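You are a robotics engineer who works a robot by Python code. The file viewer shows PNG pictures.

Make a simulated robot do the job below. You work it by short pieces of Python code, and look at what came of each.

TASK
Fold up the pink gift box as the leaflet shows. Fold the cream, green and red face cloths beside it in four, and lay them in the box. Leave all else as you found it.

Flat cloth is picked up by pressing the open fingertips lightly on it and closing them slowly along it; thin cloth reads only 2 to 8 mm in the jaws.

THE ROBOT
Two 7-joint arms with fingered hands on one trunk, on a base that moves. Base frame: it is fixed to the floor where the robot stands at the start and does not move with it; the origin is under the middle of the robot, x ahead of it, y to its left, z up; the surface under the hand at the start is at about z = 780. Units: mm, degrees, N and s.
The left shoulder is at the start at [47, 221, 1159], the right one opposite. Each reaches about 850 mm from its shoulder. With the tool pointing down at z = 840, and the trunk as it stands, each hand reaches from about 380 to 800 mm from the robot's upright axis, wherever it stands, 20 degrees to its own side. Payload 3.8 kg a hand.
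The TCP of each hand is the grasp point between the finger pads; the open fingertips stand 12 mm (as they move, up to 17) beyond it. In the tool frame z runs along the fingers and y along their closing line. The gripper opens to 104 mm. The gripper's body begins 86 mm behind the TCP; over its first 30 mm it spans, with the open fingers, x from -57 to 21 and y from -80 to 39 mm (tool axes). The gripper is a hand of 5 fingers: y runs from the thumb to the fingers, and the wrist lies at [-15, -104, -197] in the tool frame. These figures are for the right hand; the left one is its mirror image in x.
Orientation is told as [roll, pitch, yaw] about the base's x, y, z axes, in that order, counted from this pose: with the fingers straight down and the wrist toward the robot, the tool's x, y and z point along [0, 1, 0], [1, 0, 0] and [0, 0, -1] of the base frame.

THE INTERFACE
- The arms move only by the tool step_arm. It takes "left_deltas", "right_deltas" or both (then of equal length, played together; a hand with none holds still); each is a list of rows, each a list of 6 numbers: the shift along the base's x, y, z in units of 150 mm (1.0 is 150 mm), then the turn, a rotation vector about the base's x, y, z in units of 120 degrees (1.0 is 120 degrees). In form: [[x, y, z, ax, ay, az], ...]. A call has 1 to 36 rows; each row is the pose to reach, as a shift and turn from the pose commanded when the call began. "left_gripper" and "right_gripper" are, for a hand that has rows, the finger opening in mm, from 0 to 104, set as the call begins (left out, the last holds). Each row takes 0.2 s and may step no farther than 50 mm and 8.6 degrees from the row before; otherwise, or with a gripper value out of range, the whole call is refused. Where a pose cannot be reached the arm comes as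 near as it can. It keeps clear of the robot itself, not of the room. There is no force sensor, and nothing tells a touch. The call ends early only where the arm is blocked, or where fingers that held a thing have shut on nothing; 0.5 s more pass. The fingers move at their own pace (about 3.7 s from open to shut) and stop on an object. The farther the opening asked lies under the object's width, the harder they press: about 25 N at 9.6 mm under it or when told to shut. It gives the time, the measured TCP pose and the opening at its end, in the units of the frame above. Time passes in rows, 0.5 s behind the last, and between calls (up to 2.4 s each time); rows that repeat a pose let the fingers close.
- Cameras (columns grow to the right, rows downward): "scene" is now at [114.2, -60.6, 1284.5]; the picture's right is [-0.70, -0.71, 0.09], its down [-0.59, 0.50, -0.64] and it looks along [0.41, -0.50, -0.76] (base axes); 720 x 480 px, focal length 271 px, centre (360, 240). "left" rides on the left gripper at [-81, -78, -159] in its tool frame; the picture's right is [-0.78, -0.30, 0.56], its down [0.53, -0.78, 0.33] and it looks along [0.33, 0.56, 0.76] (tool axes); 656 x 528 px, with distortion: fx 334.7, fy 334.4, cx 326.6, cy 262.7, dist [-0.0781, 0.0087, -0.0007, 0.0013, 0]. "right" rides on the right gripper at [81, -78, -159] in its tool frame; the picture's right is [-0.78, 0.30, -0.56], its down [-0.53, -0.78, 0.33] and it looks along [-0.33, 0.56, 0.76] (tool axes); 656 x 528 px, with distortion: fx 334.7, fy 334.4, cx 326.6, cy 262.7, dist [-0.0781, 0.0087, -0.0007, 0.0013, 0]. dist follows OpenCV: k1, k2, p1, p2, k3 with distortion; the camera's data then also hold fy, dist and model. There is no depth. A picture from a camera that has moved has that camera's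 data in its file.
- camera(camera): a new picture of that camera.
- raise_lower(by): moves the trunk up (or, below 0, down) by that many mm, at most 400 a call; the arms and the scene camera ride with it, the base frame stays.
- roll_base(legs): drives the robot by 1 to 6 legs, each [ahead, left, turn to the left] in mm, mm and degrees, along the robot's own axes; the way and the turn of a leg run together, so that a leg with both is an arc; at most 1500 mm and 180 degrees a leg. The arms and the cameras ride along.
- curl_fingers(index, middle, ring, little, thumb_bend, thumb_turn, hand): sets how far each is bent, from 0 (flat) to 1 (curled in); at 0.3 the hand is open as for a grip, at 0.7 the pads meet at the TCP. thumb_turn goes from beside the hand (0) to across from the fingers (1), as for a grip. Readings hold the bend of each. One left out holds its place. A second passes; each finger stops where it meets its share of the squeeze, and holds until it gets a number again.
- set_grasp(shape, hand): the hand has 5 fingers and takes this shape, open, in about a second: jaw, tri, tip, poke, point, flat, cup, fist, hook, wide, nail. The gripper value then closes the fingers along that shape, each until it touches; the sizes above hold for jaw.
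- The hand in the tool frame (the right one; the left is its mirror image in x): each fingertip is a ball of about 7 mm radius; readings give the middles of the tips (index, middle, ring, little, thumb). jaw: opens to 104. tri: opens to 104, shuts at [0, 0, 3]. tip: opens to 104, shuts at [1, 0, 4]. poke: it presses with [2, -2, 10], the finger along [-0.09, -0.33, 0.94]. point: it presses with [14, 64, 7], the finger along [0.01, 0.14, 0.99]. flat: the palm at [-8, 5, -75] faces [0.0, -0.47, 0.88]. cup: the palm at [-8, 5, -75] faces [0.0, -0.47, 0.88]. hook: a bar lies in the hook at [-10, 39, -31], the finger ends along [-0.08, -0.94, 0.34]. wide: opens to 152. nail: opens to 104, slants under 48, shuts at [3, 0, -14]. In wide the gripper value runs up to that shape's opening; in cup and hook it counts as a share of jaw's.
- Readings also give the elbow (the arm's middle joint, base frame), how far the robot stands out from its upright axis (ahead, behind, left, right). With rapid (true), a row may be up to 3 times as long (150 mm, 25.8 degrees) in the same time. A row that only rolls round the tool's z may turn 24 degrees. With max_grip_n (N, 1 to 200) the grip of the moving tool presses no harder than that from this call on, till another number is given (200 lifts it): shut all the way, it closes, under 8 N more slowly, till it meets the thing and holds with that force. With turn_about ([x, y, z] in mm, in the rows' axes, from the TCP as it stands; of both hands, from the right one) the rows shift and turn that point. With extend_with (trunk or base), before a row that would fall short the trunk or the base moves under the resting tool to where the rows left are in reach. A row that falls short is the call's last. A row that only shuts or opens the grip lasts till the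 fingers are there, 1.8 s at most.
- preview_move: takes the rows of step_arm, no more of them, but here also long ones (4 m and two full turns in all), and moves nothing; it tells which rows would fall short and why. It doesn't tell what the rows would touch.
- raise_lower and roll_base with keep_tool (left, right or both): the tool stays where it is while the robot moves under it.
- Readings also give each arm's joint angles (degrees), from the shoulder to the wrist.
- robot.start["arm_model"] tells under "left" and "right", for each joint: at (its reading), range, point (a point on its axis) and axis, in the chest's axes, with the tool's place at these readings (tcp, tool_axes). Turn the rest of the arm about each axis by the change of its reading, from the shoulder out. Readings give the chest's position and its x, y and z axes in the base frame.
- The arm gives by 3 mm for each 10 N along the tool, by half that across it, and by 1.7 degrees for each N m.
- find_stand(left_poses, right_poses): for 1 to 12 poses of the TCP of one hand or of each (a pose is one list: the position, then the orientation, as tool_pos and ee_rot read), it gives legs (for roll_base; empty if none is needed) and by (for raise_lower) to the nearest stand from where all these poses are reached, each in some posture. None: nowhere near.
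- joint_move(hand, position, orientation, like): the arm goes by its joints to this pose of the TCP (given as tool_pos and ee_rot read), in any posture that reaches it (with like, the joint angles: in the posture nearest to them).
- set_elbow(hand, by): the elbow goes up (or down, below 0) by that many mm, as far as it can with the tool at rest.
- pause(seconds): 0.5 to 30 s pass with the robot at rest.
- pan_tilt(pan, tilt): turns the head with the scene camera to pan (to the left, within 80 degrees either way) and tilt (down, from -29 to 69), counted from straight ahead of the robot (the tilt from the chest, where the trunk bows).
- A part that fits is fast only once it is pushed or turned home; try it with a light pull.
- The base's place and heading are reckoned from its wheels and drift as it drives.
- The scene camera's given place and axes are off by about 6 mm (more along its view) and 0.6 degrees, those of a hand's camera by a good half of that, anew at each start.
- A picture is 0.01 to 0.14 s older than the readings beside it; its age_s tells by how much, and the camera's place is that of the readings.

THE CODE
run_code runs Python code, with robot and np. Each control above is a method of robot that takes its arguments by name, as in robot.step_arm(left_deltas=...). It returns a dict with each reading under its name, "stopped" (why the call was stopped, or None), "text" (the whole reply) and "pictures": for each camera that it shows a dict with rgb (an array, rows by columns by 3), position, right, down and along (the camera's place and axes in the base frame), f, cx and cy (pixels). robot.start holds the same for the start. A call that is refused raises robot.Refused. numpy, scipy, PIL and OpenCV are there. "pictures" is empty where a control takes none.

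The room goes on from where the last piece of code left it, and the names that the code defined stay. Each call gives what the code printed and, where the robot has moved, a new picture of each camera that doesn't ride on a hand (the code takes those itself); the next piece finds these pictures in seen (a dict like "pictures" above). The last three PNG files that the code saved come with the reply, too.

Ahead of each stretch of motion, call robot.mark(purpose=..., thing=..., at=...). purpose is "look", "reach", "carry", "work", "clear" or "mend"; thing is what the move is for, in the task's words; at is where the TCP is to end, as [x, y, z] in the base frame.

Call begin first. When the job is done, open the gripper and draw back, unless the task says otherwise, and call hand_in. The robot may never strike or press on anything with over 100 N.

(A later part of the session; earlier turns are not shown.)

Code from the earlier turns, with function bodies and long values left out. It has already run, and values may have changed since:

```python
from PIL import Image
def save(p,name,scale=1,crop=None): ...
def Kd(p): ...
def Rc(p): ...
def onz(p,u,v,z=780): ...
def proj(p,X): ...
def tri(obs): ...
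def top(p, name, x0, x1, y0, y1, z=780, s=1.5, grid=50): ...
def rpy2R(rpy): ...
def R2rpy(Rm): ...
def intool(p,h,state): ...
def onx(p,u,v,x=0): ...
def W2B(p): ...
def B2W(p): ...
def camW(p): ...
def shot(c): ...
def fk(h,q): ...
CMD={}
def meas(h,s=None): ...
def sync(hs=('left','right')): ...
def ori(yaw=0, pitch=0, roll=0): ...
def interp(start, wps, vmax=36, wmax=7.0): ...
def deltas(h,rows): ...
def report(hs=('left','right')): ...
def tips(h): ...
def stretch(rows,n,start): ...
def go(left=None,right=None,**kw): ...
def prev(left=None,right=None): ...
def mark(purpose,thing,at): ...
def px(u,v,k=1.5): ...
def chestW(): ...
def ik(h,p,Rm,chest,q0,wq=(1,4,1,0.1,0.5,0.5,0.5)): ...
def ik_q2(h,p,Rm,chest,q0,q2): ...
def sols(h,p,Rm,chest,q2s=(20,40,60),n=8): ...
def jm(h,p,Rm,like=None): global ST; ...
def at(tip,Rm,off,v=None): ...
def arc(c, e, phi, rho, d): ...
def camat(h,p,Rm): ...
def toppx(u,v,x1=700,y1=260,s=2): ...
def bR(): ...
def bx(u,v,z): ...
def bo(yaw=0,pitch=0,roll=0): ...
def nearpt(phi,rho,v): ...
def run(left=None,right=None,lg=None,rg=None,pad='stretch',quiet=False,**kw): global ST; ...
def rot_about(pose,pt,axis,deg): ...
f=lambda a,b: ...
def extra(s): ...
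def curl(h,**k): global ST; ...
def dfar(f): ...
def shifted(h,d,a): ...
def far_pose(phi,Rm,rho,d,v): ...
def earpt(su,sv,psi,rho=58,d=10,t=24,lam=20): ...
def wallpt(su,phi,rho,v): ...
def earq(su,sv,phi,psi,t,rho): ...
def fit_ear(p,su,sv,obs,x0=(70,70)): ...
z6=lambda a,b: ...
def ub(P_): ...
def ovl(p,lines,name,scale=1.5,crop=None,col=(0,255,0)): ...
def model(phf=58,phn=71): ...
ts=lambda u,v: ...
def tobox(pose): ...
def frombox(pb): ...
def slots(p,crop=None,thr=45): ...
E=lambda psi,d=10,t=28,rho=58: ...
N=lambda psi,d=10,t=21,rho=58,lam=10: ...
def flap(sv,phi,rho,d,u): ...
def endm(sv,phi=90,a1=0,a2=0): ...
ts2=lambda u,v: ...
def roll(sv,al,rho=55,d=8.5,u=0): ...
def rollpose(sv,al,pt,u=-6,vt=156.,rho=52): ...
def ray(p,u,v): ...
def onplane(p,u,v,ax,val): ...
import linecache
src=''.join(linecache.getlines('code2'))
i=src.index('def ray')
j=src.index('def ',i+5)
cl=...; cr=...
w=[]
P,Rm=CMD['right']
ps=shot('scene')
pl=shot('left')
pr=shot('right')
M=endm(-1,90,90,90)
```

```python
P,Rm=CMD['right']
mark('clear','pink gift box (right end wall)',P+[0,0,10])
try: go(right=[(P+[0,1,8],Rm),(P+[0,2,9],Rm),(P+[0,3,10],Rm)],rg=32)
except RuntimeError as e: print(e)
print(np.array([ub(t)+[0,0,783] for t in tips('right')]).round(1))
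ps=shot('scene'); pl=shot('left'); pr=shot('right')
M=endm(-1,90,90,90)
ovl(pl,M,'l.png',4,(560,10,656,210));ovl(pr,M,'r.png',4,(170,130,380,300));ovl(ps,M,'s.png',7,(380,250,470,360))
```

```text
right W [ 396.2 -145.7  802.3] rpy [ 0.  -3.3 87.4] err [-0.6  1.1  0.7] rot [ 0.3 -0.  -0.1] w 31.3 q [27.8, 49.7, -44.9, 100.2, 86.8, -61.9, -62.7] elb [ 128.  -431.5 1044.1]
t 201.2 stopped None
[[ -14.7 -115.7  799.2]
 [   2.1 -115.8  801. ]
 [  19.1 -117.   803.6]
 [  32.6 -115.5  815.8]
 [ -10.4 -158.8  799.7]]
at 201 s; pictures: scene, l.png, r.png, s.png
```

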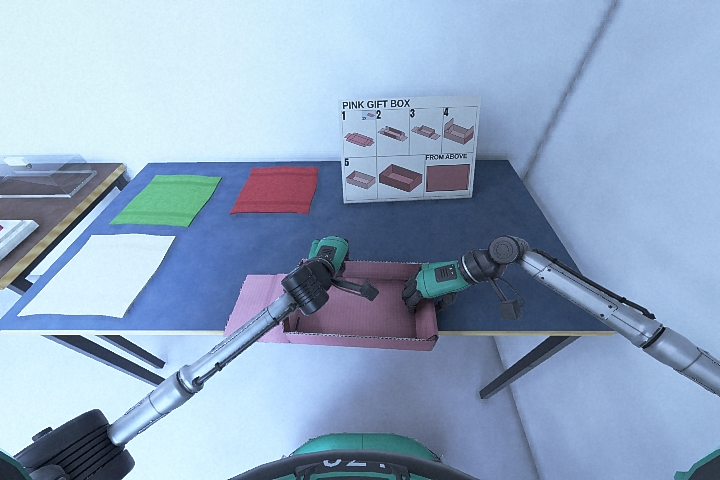

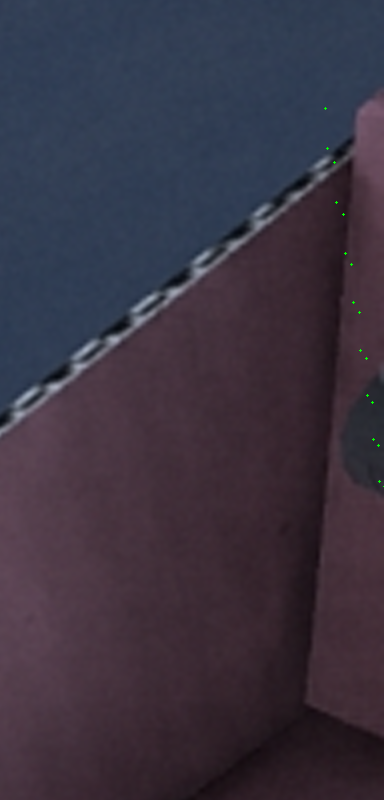

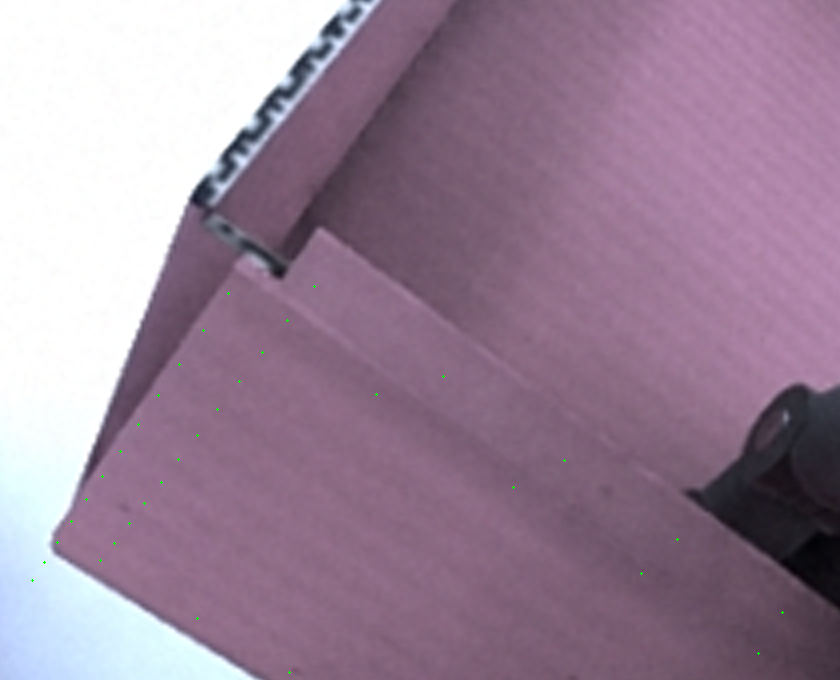

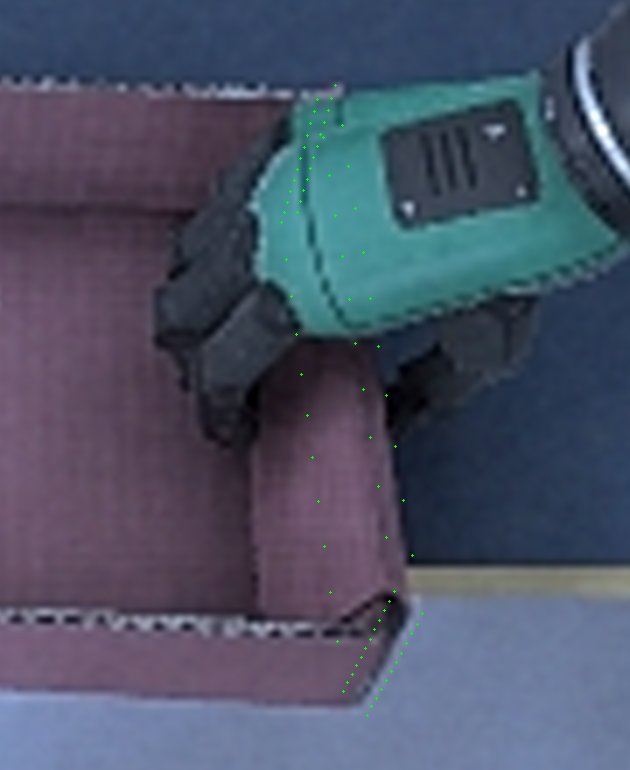

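```python
P,Rm=CMD['right']
Rm=bo(89.5,-3,0)
Pt=bx(-30,-143.5,799)
mark('mend','pink gift box (right inner wall, tabs into slots)',Pt)
try: go(right=[(bx(-20,-141,801),Rm),(bx(-30,-142,800),Rm),(Pt,Rm),(Pt,Rm),(Pt,Rm),(Pt,Rm)],rg=0,max_grip_n=30)
except RuntimeError as e: print(e)
print(np.array([ub(t)+[0,0,783] for t in tips('right')]).round(1))
ps=shot('scene'); pl=shot('left'); pr=shot('right')
M=endm(-1,90,90,90)
ovl(pl,M,'l.png',4,(560,10,656,210));ovl(pr,M,'r.png',1.5);ovl(ps,M,'s.png',7,(380,250,470,360))
THL66=np.array([0,-40.5,2.7])
Rp=bo(-90,-42,0)
wL=[(CMD['left'][0]+[0,0,50],CMD['left'][1]),at(bx(62,-60,900),bo(-55,-30,0),THL66),at(bx(60,-139,882),Rp,THL66)]
prev(left=wL)
```

```text
right W [ 373.1 -150.7  797.6] rpy [ 0.1 -2.9 87. ] err [-1.6 -1.7 -1.4] rot [-0.1  0.1  0. ] w 18.9 q [24.0, 53.1, -44.4, 104.7, 86.2, -59.3, -61.4] elb [ 111.8 -442.9 1049.9]
t 203.1 stopped None
[[ -37.4 -126.7  794.9]
 [ -19.9 -126.4  796.6]
 [  -3.2 -125.8  798.7]
 [  11.2 -123.9  810.1]
 [ -32.9 -145.9  797.6]]
every row is in reach
left fingertips at the last pose, as now bent (base frame): [[380.0, -312.0, 914.0], [397.0, -315.0, 915.0], [414.0, -319.0, 916.0], [430.0, -318.0, 926.0], [390.0, -304.0, 905.0]]
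at 203 s; pictures: scene, l.png, r.png, s.png
```

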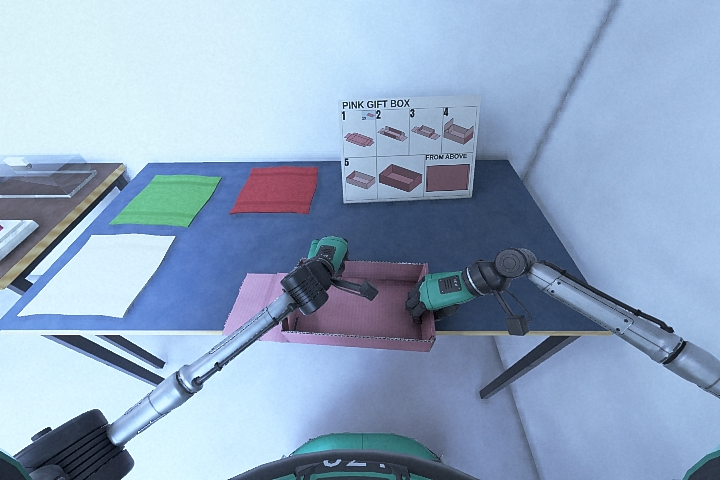

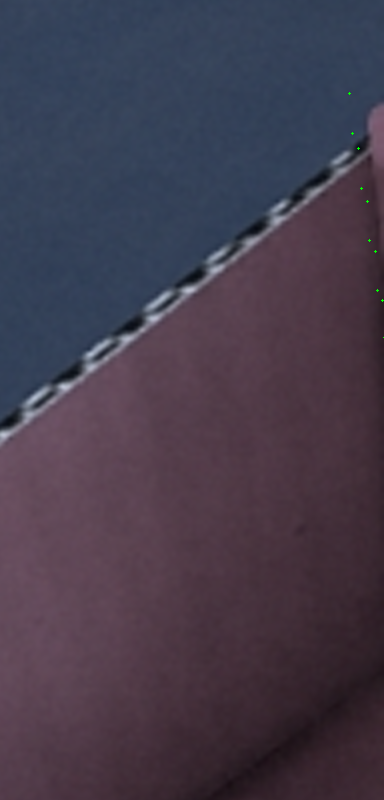

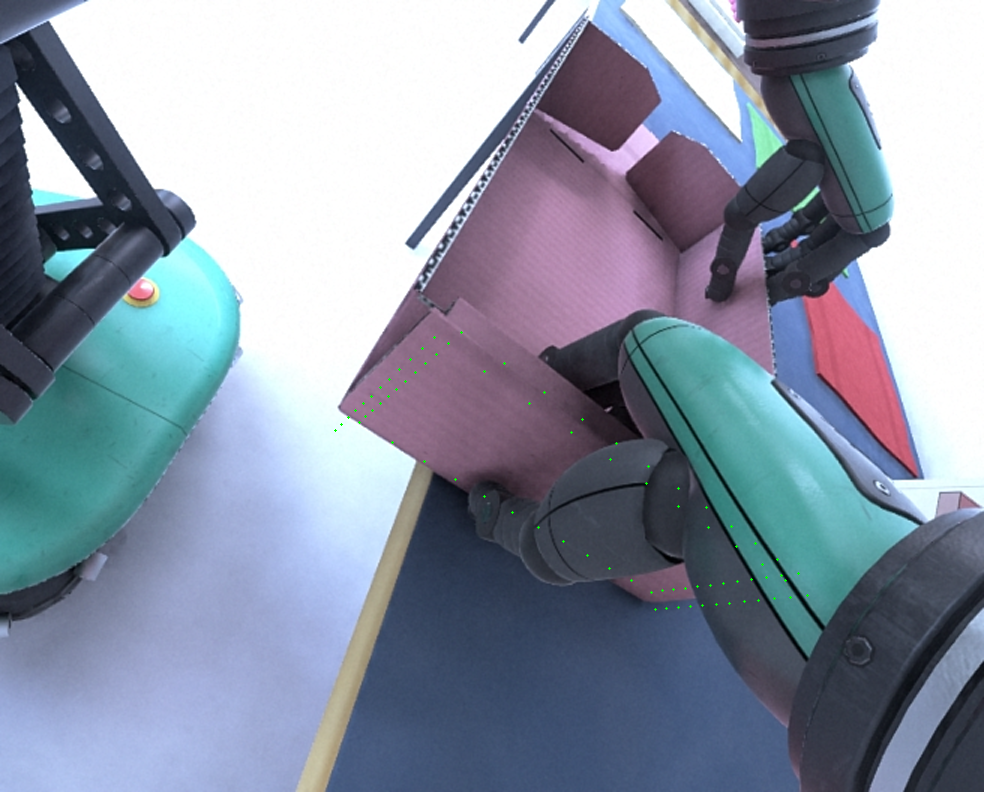

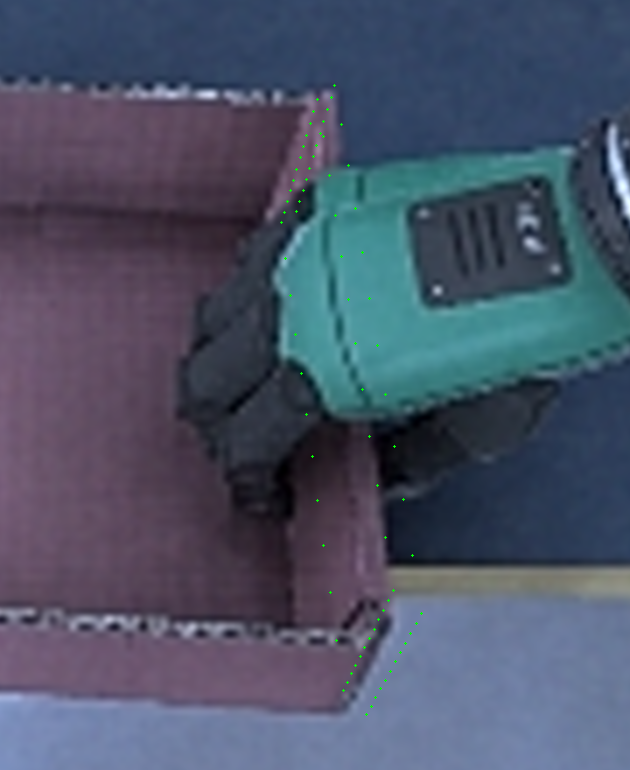

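```python
for nm,p,thr in (('l',pl,28),('r',pr,60)):
    for o in slots(p,thr=thr): print(nm,o[0].round(1),np.round(o[1:],1))
T=tips('right');stack=(T[:2].mean(0)+T[4])/2;print(stack)
for q in [(551,130),(583,162),(635,211),(663,240),(340,407),(645,602)]: print(q,onz(pr,*px(*q),782).round(1))
wL=[(CMD['left'][0]+[0,0,4],CMD['left'][1]),(CMD['left'][0]+[0,0,9],CMD['left'][1]),(CMD['left'][0]+[-2,0,50],CMD['left'][1],22),at(bx(62,-50,900),bo(-55,-30,0),THL66),at(bx(60,-132,884),bo(-92,-42,0),THL66)]
mark('reach','pink gift box (top of right end wall)',wL[-1][0])
go(left=wL,lg=66);report(['right'])
print(tips('left').round(1),tips('right').round(1))
ps=shot('scene'); pl=shot('left'); pr=shot('right')
save(pl,'l.png',1.5);save(pr,'r.png',1.5);save(ps,'s.png',3.5,(260,200,520,370))
```

```text
l [610.6 205.8] [27.8  9.  72.7]
l [467.  135.1] [34.9  4.1 -4.3]
l [640.4 632. ] [29.8  2.5 54.5]
r [376.7 140.6] [33.1  2.5 -5.6]
r [467.9 132.8] [32.6  4.5 -3.4]
r [ 468.8 -158.3] [24.2  4.6 -3.5]
r [750.8 -83.9] [26.2  2.7 32.4]
r [ 668.  -148.1] [34.8  4.7 44.6]
[ 374.3 -141.8  796.7]
(551, 130) [361.2 144.9 782. ]
(583, 162) [394.8 140.6 782. ]
(635, 211) [452.9 138.2 782. ]
(663, 240) [486.9 133.8 782. ]
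(340, 407) [ 314.6 -141.9  782. ]
(645, 602) [ 485.1 -157.4  782. ]
left W [ 463.2 -169.4  916.4] rpy [ -0.4 -42.  -94.2] err [0.2 0.3 3.3] rot [0.  0.3 0. ] w 65.5 q [49.8, 12.3, -60.4, 67.6, 122.2, -49.5, -84.0] elb [ 250.9  256.1 1031.1]
t 207.2 stopped None
right W [ 375.  -148.7  799.2] rpy [-0.  -3.2 86.9] err [0.2 0.4 0.2] rot [ 0.2 -0.  -0.1] w 14.4 q [24.2, 52.8, -44.4, 104.5, 86.3, -59.3, -61.4] elb [ 112.6 -442.8 1050. ]
t 207.2 stopped None
[[ 454.9 -201.2  939.5]
 [ 471.4 -203.4  939.7]
 [ 489.  -201.6  942.5]
 [ 503.4 -196.5  953.7]
 [ 465.8 -141.3  886.2]] [[ 369.6 -130.9  796.2]
 [ 387.4 -131.7  798.1]
 [ 403.5 -134.4  801.3]
 [ 416.9 -134.8  812.2]
 [ 374.8 -150.4  798.1]]
at 207 s; pictures: scene, l.png, r.png, s.png
```

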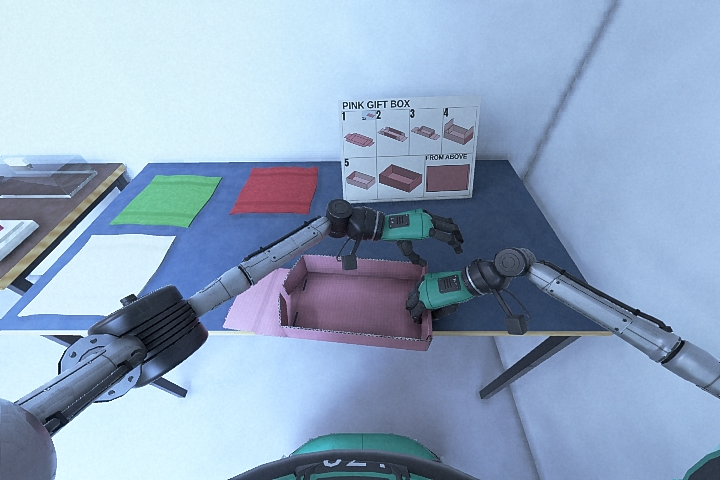

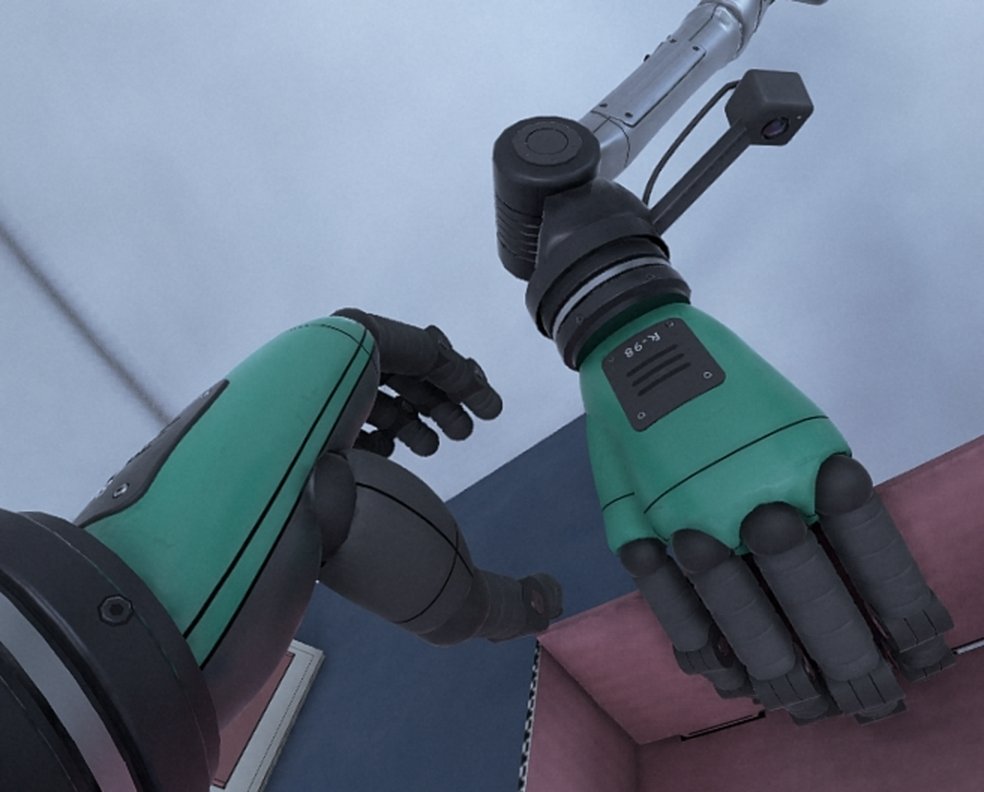

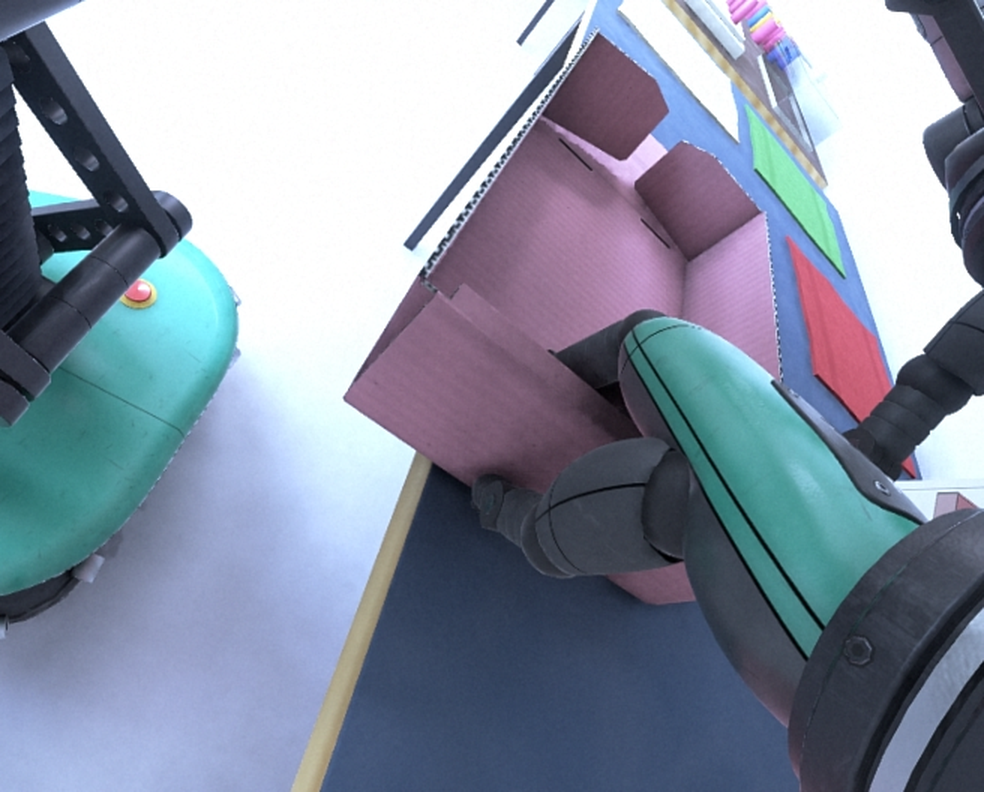

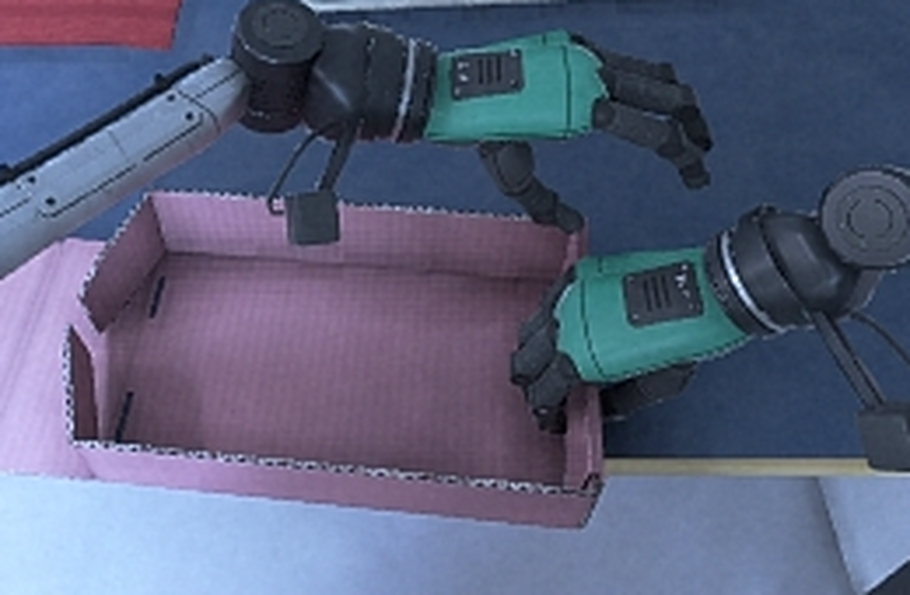

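```python
sync(['left'])
pl=shot('left');ps=shot('scene');pr=shot('right')
def bright(p,name,scale,crop,g=0.6):
    im=(255*(p['rgb']/255.)**g).astype(np.uint8);save(dict(rgb=im),name,scale,crop)
bright(pl,'l.png',6,(340,380,520,528));bright(pl,'l2.png',8,(590,380,656,470))
for nm,p,thr in (('r',pr,60),):
    for o in slots(p,thr=thr): print(nm,o[0].round(1),np.round(o[1:],1))
for q in [(682,739),(764,714),(638,745),(953,653)]: print(q,onz(pl,*px(*q),783).round(1))
for q in [(537,637),(548,625),(636,590),(875,487),(983,435)]: print(q,onz(pl,*px(*q),859).round(1))
for q in [(346,398),(647,603)]: print(q,onz(pr,*px(*q),782).round(1))
```

```text
r [389.  148.3] [32.   2.6 -4.4]
r [818.4 151.3] [23.9  3.7 -4.6]
r [ 429.1 -148.2] [ 22.4   3.7 -41.6]
r [ 467.8 -155.1] [31.1  6.9 -4.8]
r [723.  -88.4] [31.1  5.6 16.1]
r [ 725.7 -117.3] [24.2  8.9 17.1]
(682, 739) [ 464.7 -150.6  783. ]
(764, 714) [ 429.3 -146.4  783. ]
(638, 745) [ 484.9 -156.   783. ]
(953, 653) [ 360.2 -137.1  783. ]
(537, 637) [ 484.9 -155.1  859. ]
(548, 625) [ 479.6 -158.4  859. ]
(636, 590) [ 440.3 -152.7  859. ]
(875, 487) [ 356.2 -140.8  859. ]
(983, 435) [ 324. -137.  859.]
(346, 398) [ 317. -134.  782.]
(647, 603) [ 490.3 -154.3  782. ]
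at 207 s; pictures: l.png, l2.png
```

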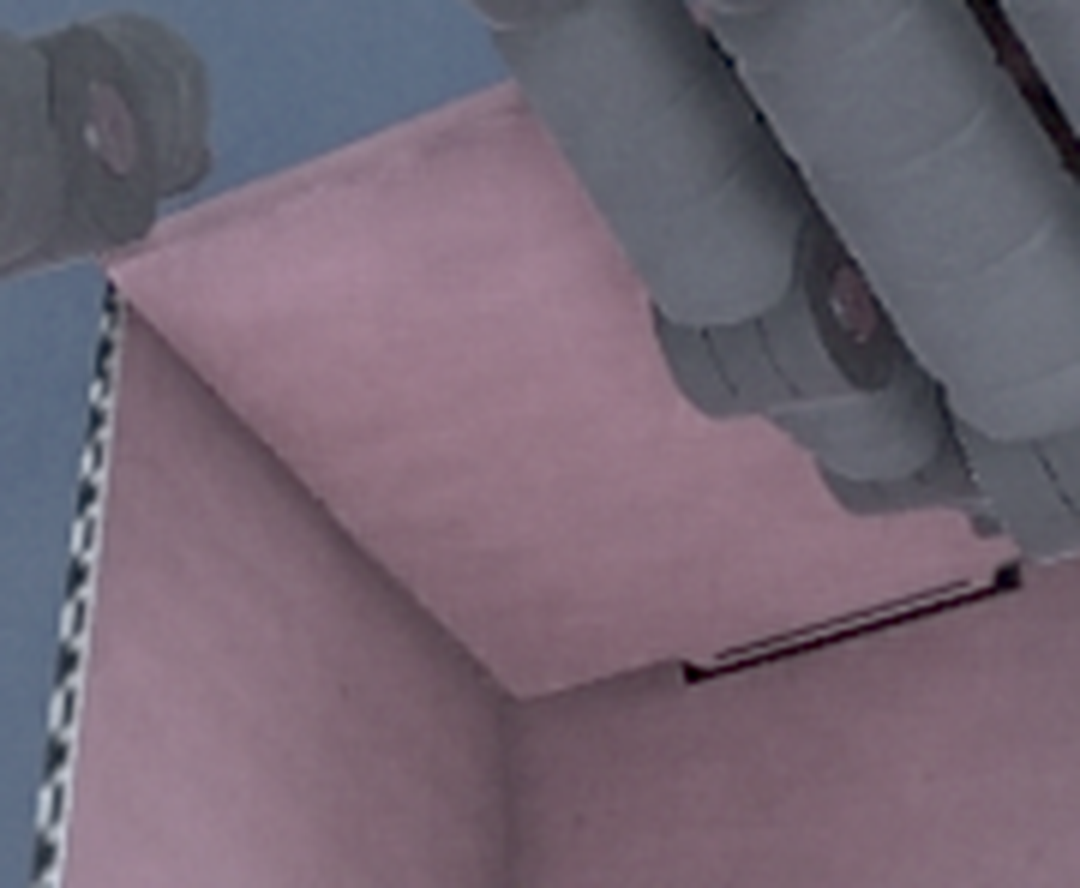

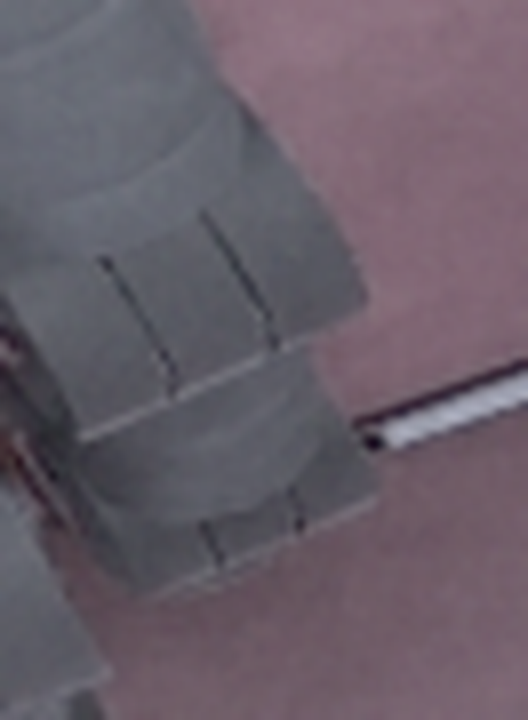

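```python
Rp=CMD['left'][1]
off=Rp.T@(tips('left')[4]-CMD['left'][0]);print(off)
w=[at((464,-154.5,875),Rp,off),at((464,-155,868),Rp,off),at((464,-155.5,858),Rp,off,2.6)]
mark('work','pink gift box (press top of right end wall)',w[-1][0])
try: go(left=w)
except RuntimeError as e: print(e)
report(['right']);print(tips('left')[4].round(1),tips('right').round(1))
pl=shot('left');ps=shot('scene');pr=shot('right')
bright(pl,'l.png',5,(340,350,540,528));bright(pl,'l2.png',1.5,None);save(pr,'r.png',4,(200,150,400,300))
```

```text
[  0.6 -41.2   3.5]
left W [ 461.4 -184.4  892.4] rpy [ -0.4 -41.8 -94.2] err [ 0.1 -0.7  4.2] rot [ 0.2 -0.   0. ] w 61.0 q [49.4, 8.7, -61.7, 62.0, 123.7, -49.2, -88.4] elb [ 250.2  237.7 1027. ]
t 208.9 stopped None
right W [ 374.4 -148.4  798.1] rpy [ 0.1 -3.1 86.9] err [-0.4  0.7 -0.9] rot [ 0.1  0.1 -0.1] w 14.3 q [24.2, 52.8, -44.5, 104.5, 86.2, -59.3, -61.3] elb [ 112.2 -441.7 1049. ]
t 208.9 stopped None
[ 463.2 -160.   866. ] [[ 368.9 -130.5  795.1]
 [ 387.2 -132.   797.6]
 [ 402.9 -134.1  800.1]
 [ 416.3 -134.5  811. ]
 [ 374.2 -150.1  797. ]]
at 209 s; pictures: scene, l.png, l2.png, r.png
```

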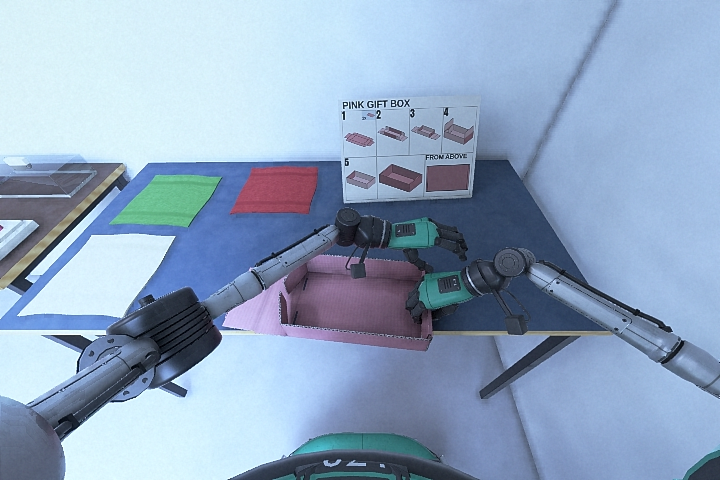

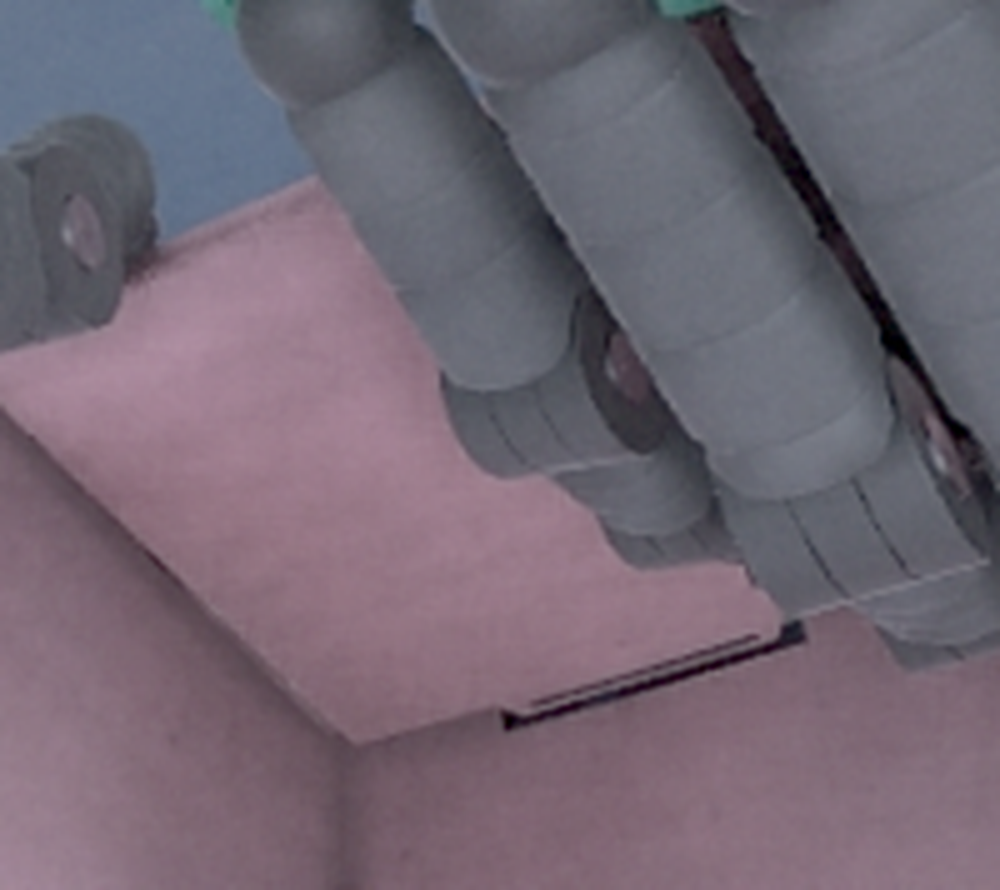

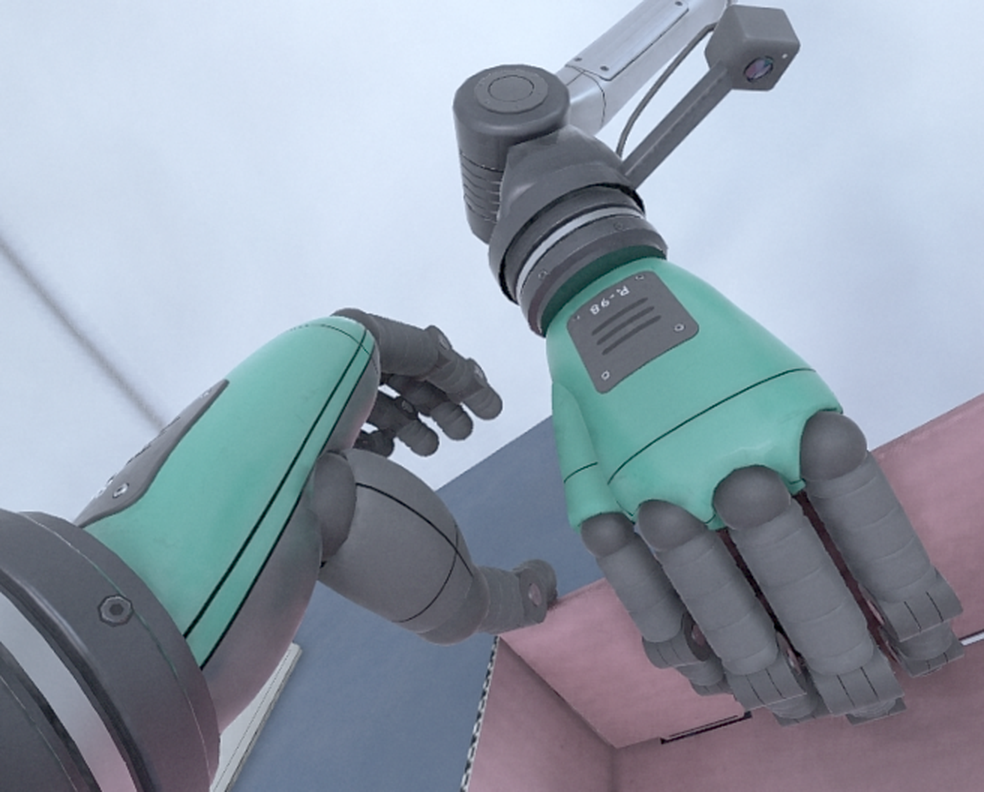

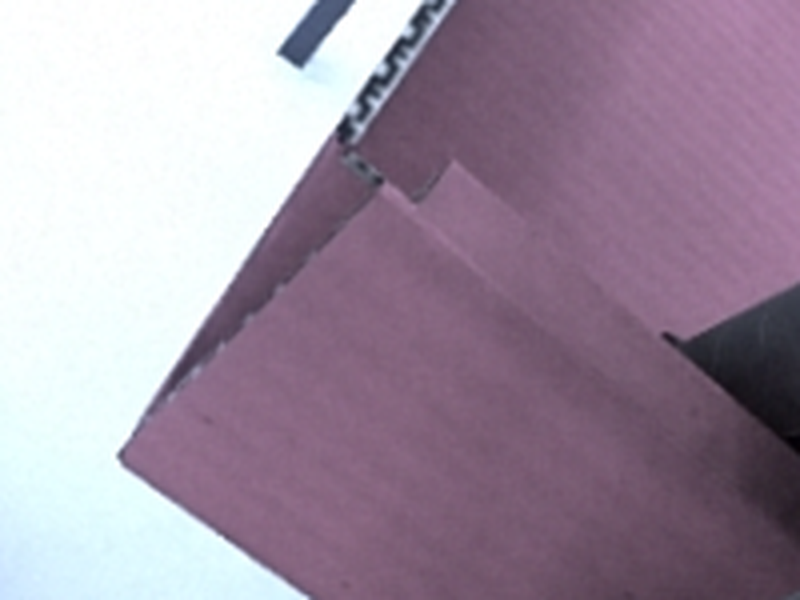

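```python
P,Rm=CMD['right']
try: go(right=[(P+[0,0,-2],Rm),(P+[0,0,-4],Rm),(P+[0,0,-4],Rm)],rg=0,max_grip_n=10)
except RuntimeError as e: print(e)
report(['left']);print(tips('left')[4].round(1),tips('right').round(1))
pl=shot('left');ps=shot('scene');pr=shot('right')
bright(pl,'l.png',5,(340,350,540,528));bright(pl,'l2.png',1.5,None);save(pr,'r.png',4,(200,150,400,300))
```

```text
right W [ 374.4 -148.1  797. ] rpy [-0.2 -3.3 86.9] err [-0.4  0.9  2. ] rot [ 0.3 -0.2 -0.1] w 14.6 q [24.1, 52.7, -44.5, 104.4, 86.1, -59.1, -61.5] elb [ 112.4 -442.  1047.9]
t 210.0 stopped None
left W [ 460.9 -186.   894.3] rpy [ -0.4 -41.9 -94.2] err [-0.4 -2.3  6.1] rot [ 0.1 -0.  -0. ] w 68.6 q [49.5, 8.6, -61.7, 62.0, 123.7, -49.1, -88.3] elb [ 250.5  236.9 1028.1]
t 210.0 stopped None
[ 462.  -158.5  866.9] [[ 368.8 -129.2  795.2]
 [ 385.9 -132.1  796.6]
 [ 402.5 -132.7  798.3]
 [ 416.3 -134.3  810.2]
 [ 373.3 -150.   795.3]]
at 210 s; pictures: scene, l.png, l2.png, r.png
```

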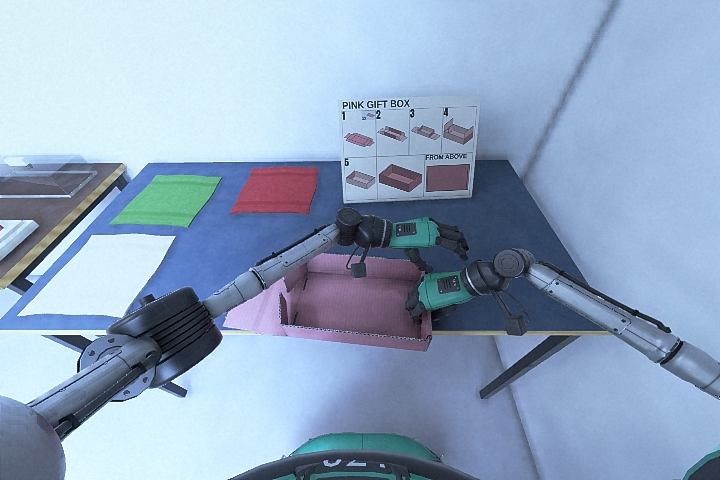

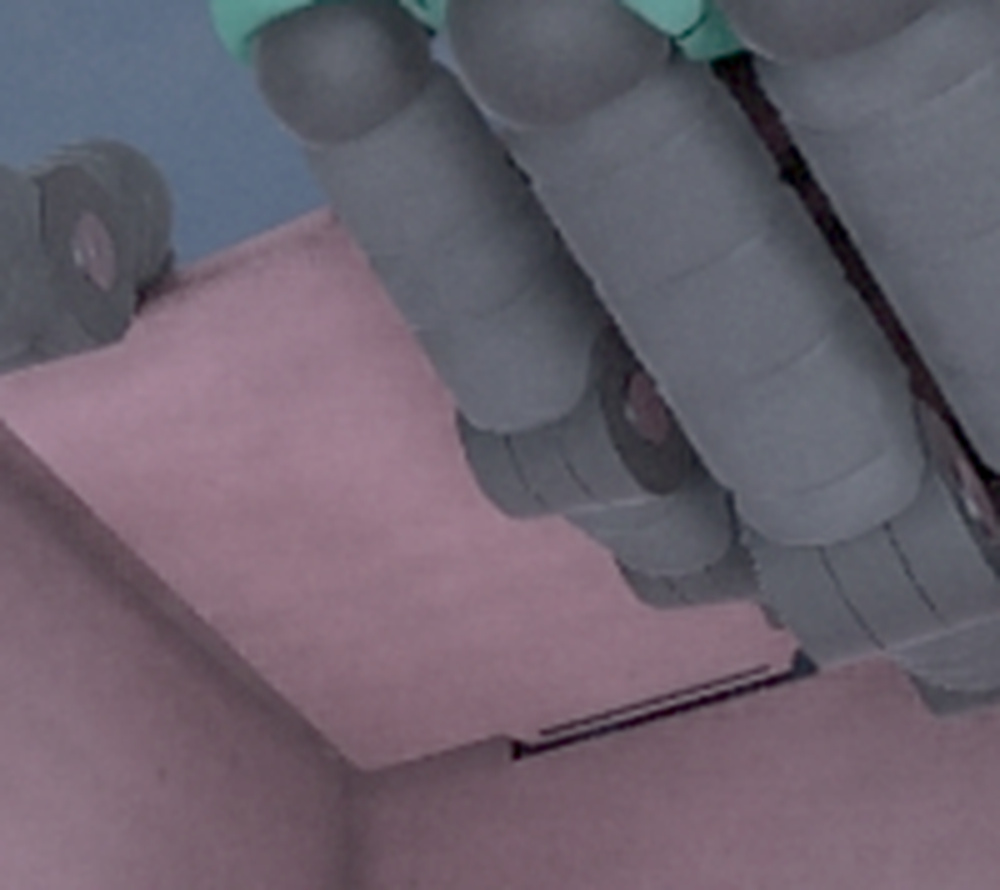

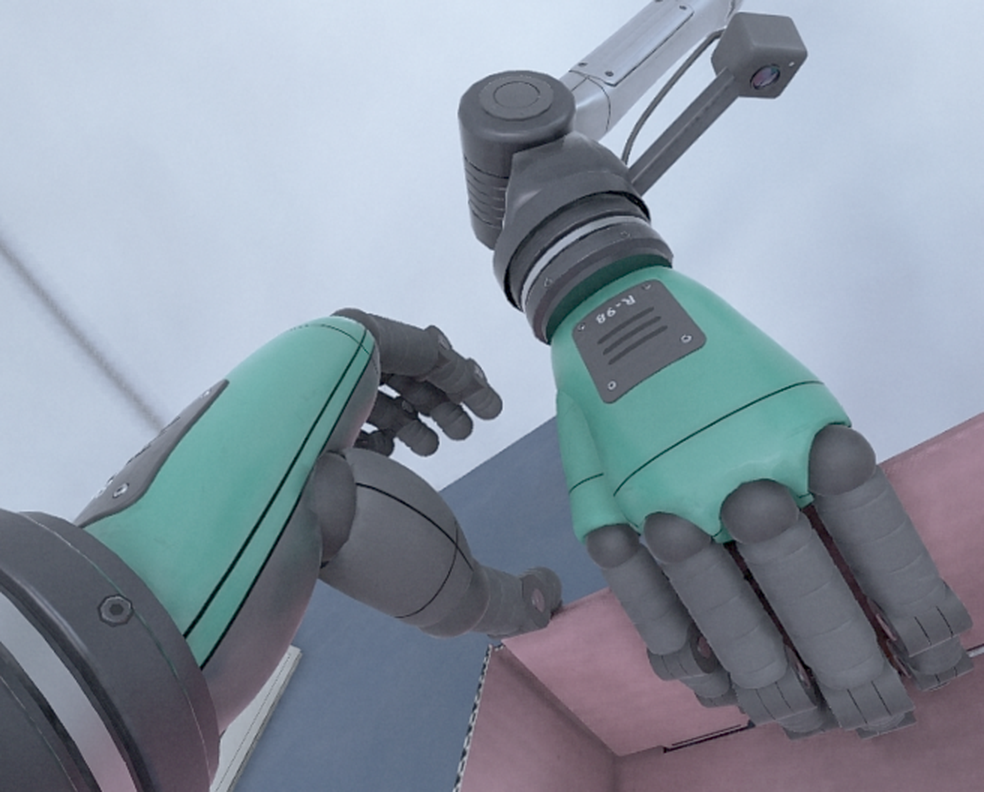

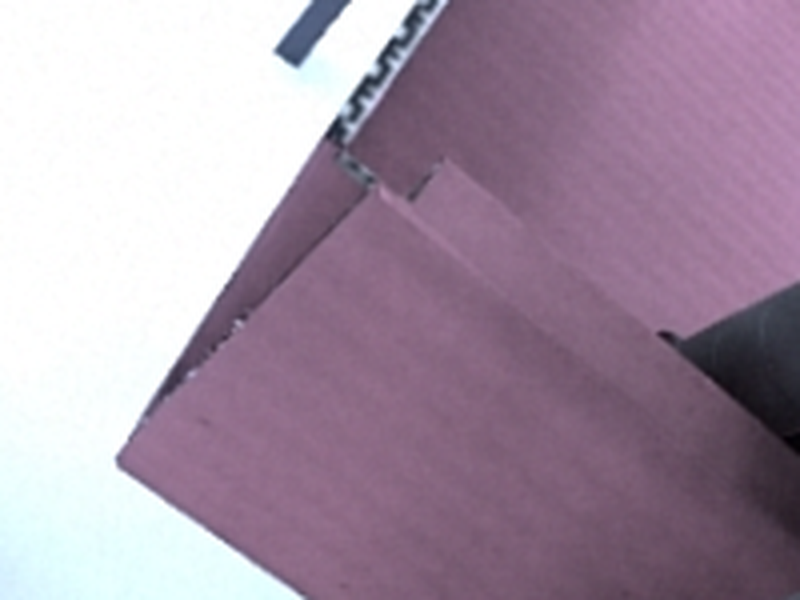

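```python
pls=[shot('left') for _ in range(6)]
pm=dict(pls[0]);pm['rgb']=np.mean([p['rgb'] for p in pls],0).astype(np.uint8)
print(pm['position'])
g=dict(pm);g['rgb']=(255*(np.mean([p['rgb'] for p in pls],0)/255.)**0.6).astype(np.uint8)
im=top(g,None,415,495,-170,-135,783,s=14,grid=5)
Image.fromarray(np.ascontiguousarray(np.rot90(im))).save('l.png')
save(g,'l2.png',10,(400,470,520,515))
save(g,'l3.png',12,(620,400,656,450))
```

```text
[393.3 -16.  959.9]
at 210 s; pictures: l.png, l2.png, l3.png
```

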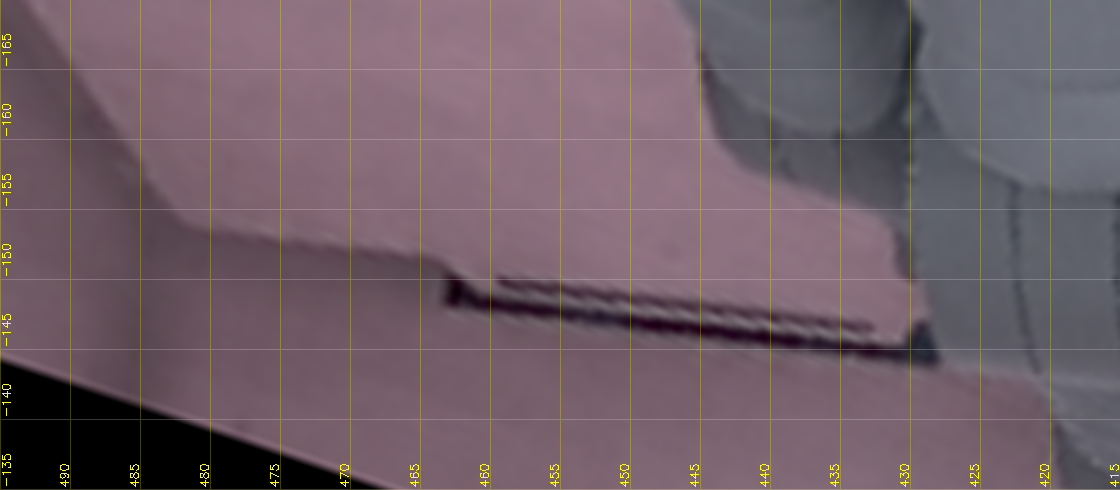

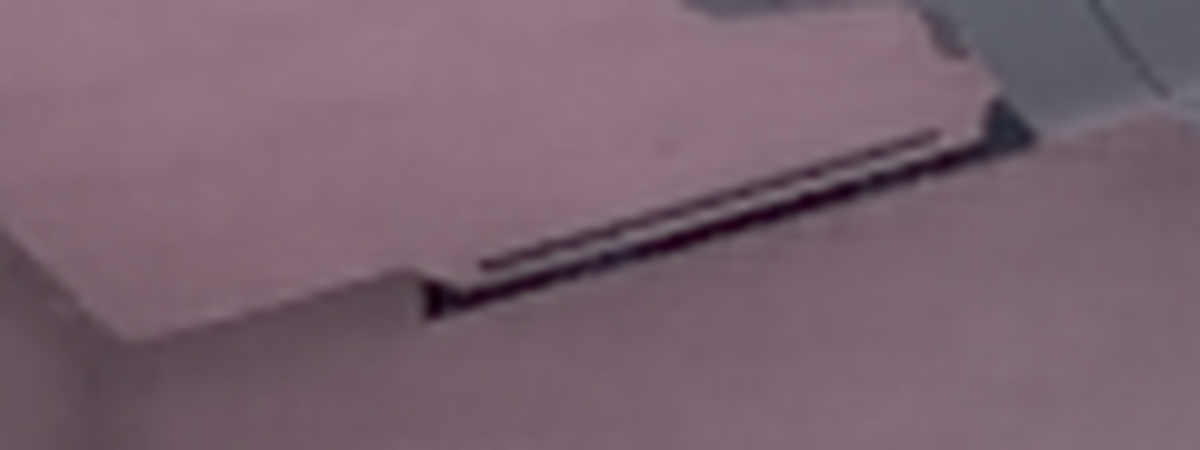

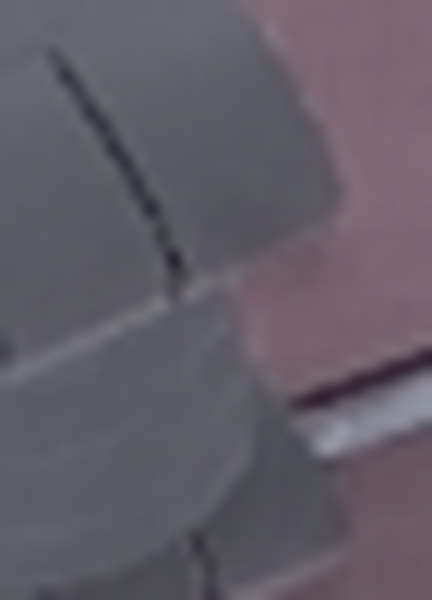

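```python
P,Rm=CMD['left']
try: go(left=[(P+[0,3,-1],Rm),(P+[0,5,-7],Rm,2)])
except RuntimeError as e: print(e)
report(['right']);print(tips('left')[4].round(1),tips('right').round(1))
def tabview(p=None,cam='left',box=(415,495,-170,-135),name='l.png'):
    p=shot(cam);g=dict(p);g['rgb']=(255*(p['rgb']/255.)**0.6).astype(np.uint8)
    im=top(g,None,*box,783,s=12,grid=5)
    Image.fromarray(np.ascontiguousarray(np.rot90(im))).save(name);return p
pl=tabview();pr=shot('right')
bright(pl,'l2.png',1.5,None);save(pr,'r.png',4,(200,150,400,300))
```

```text
left W [ 461.1 -181.1  890. ] rpy [ -0.3 -42.  -94.3] err [-0.2 -2.4  8.8] rot [-0.  -0.1 -0. ] w 67.5 q [48.9, 8.9, -61.2, 61.8, 123.7, -49.6, -89.1] elb [ 249.1  238.7 1026.1]
t 211.4 stopped None
right W [ 374.2 -148.1  796.8] rpy [-0.2 -3.2 86.9] err [-0.6  1.   1.8] rot [ 0.2 -0.2 -0.1] w 14.2 q [24.1, 52.7, -44.5, 104.3, 86.1, -59.0, -61.5] elb [ 112.4 -442.  1047.9]
t 211.4 stopped None
[ 462.2 -155.5  867.1] [[ 368.6 -129.1  795. ]
 [ 386.1 -130.5  796.1]
 [ 401.8 -132.7  797.6]
 [ 416.1 -134.3  810. ]
 [ 373.1 -150.   795.1]]
at 211 s; pictures: scene, l.png, l2.png, r.png
```

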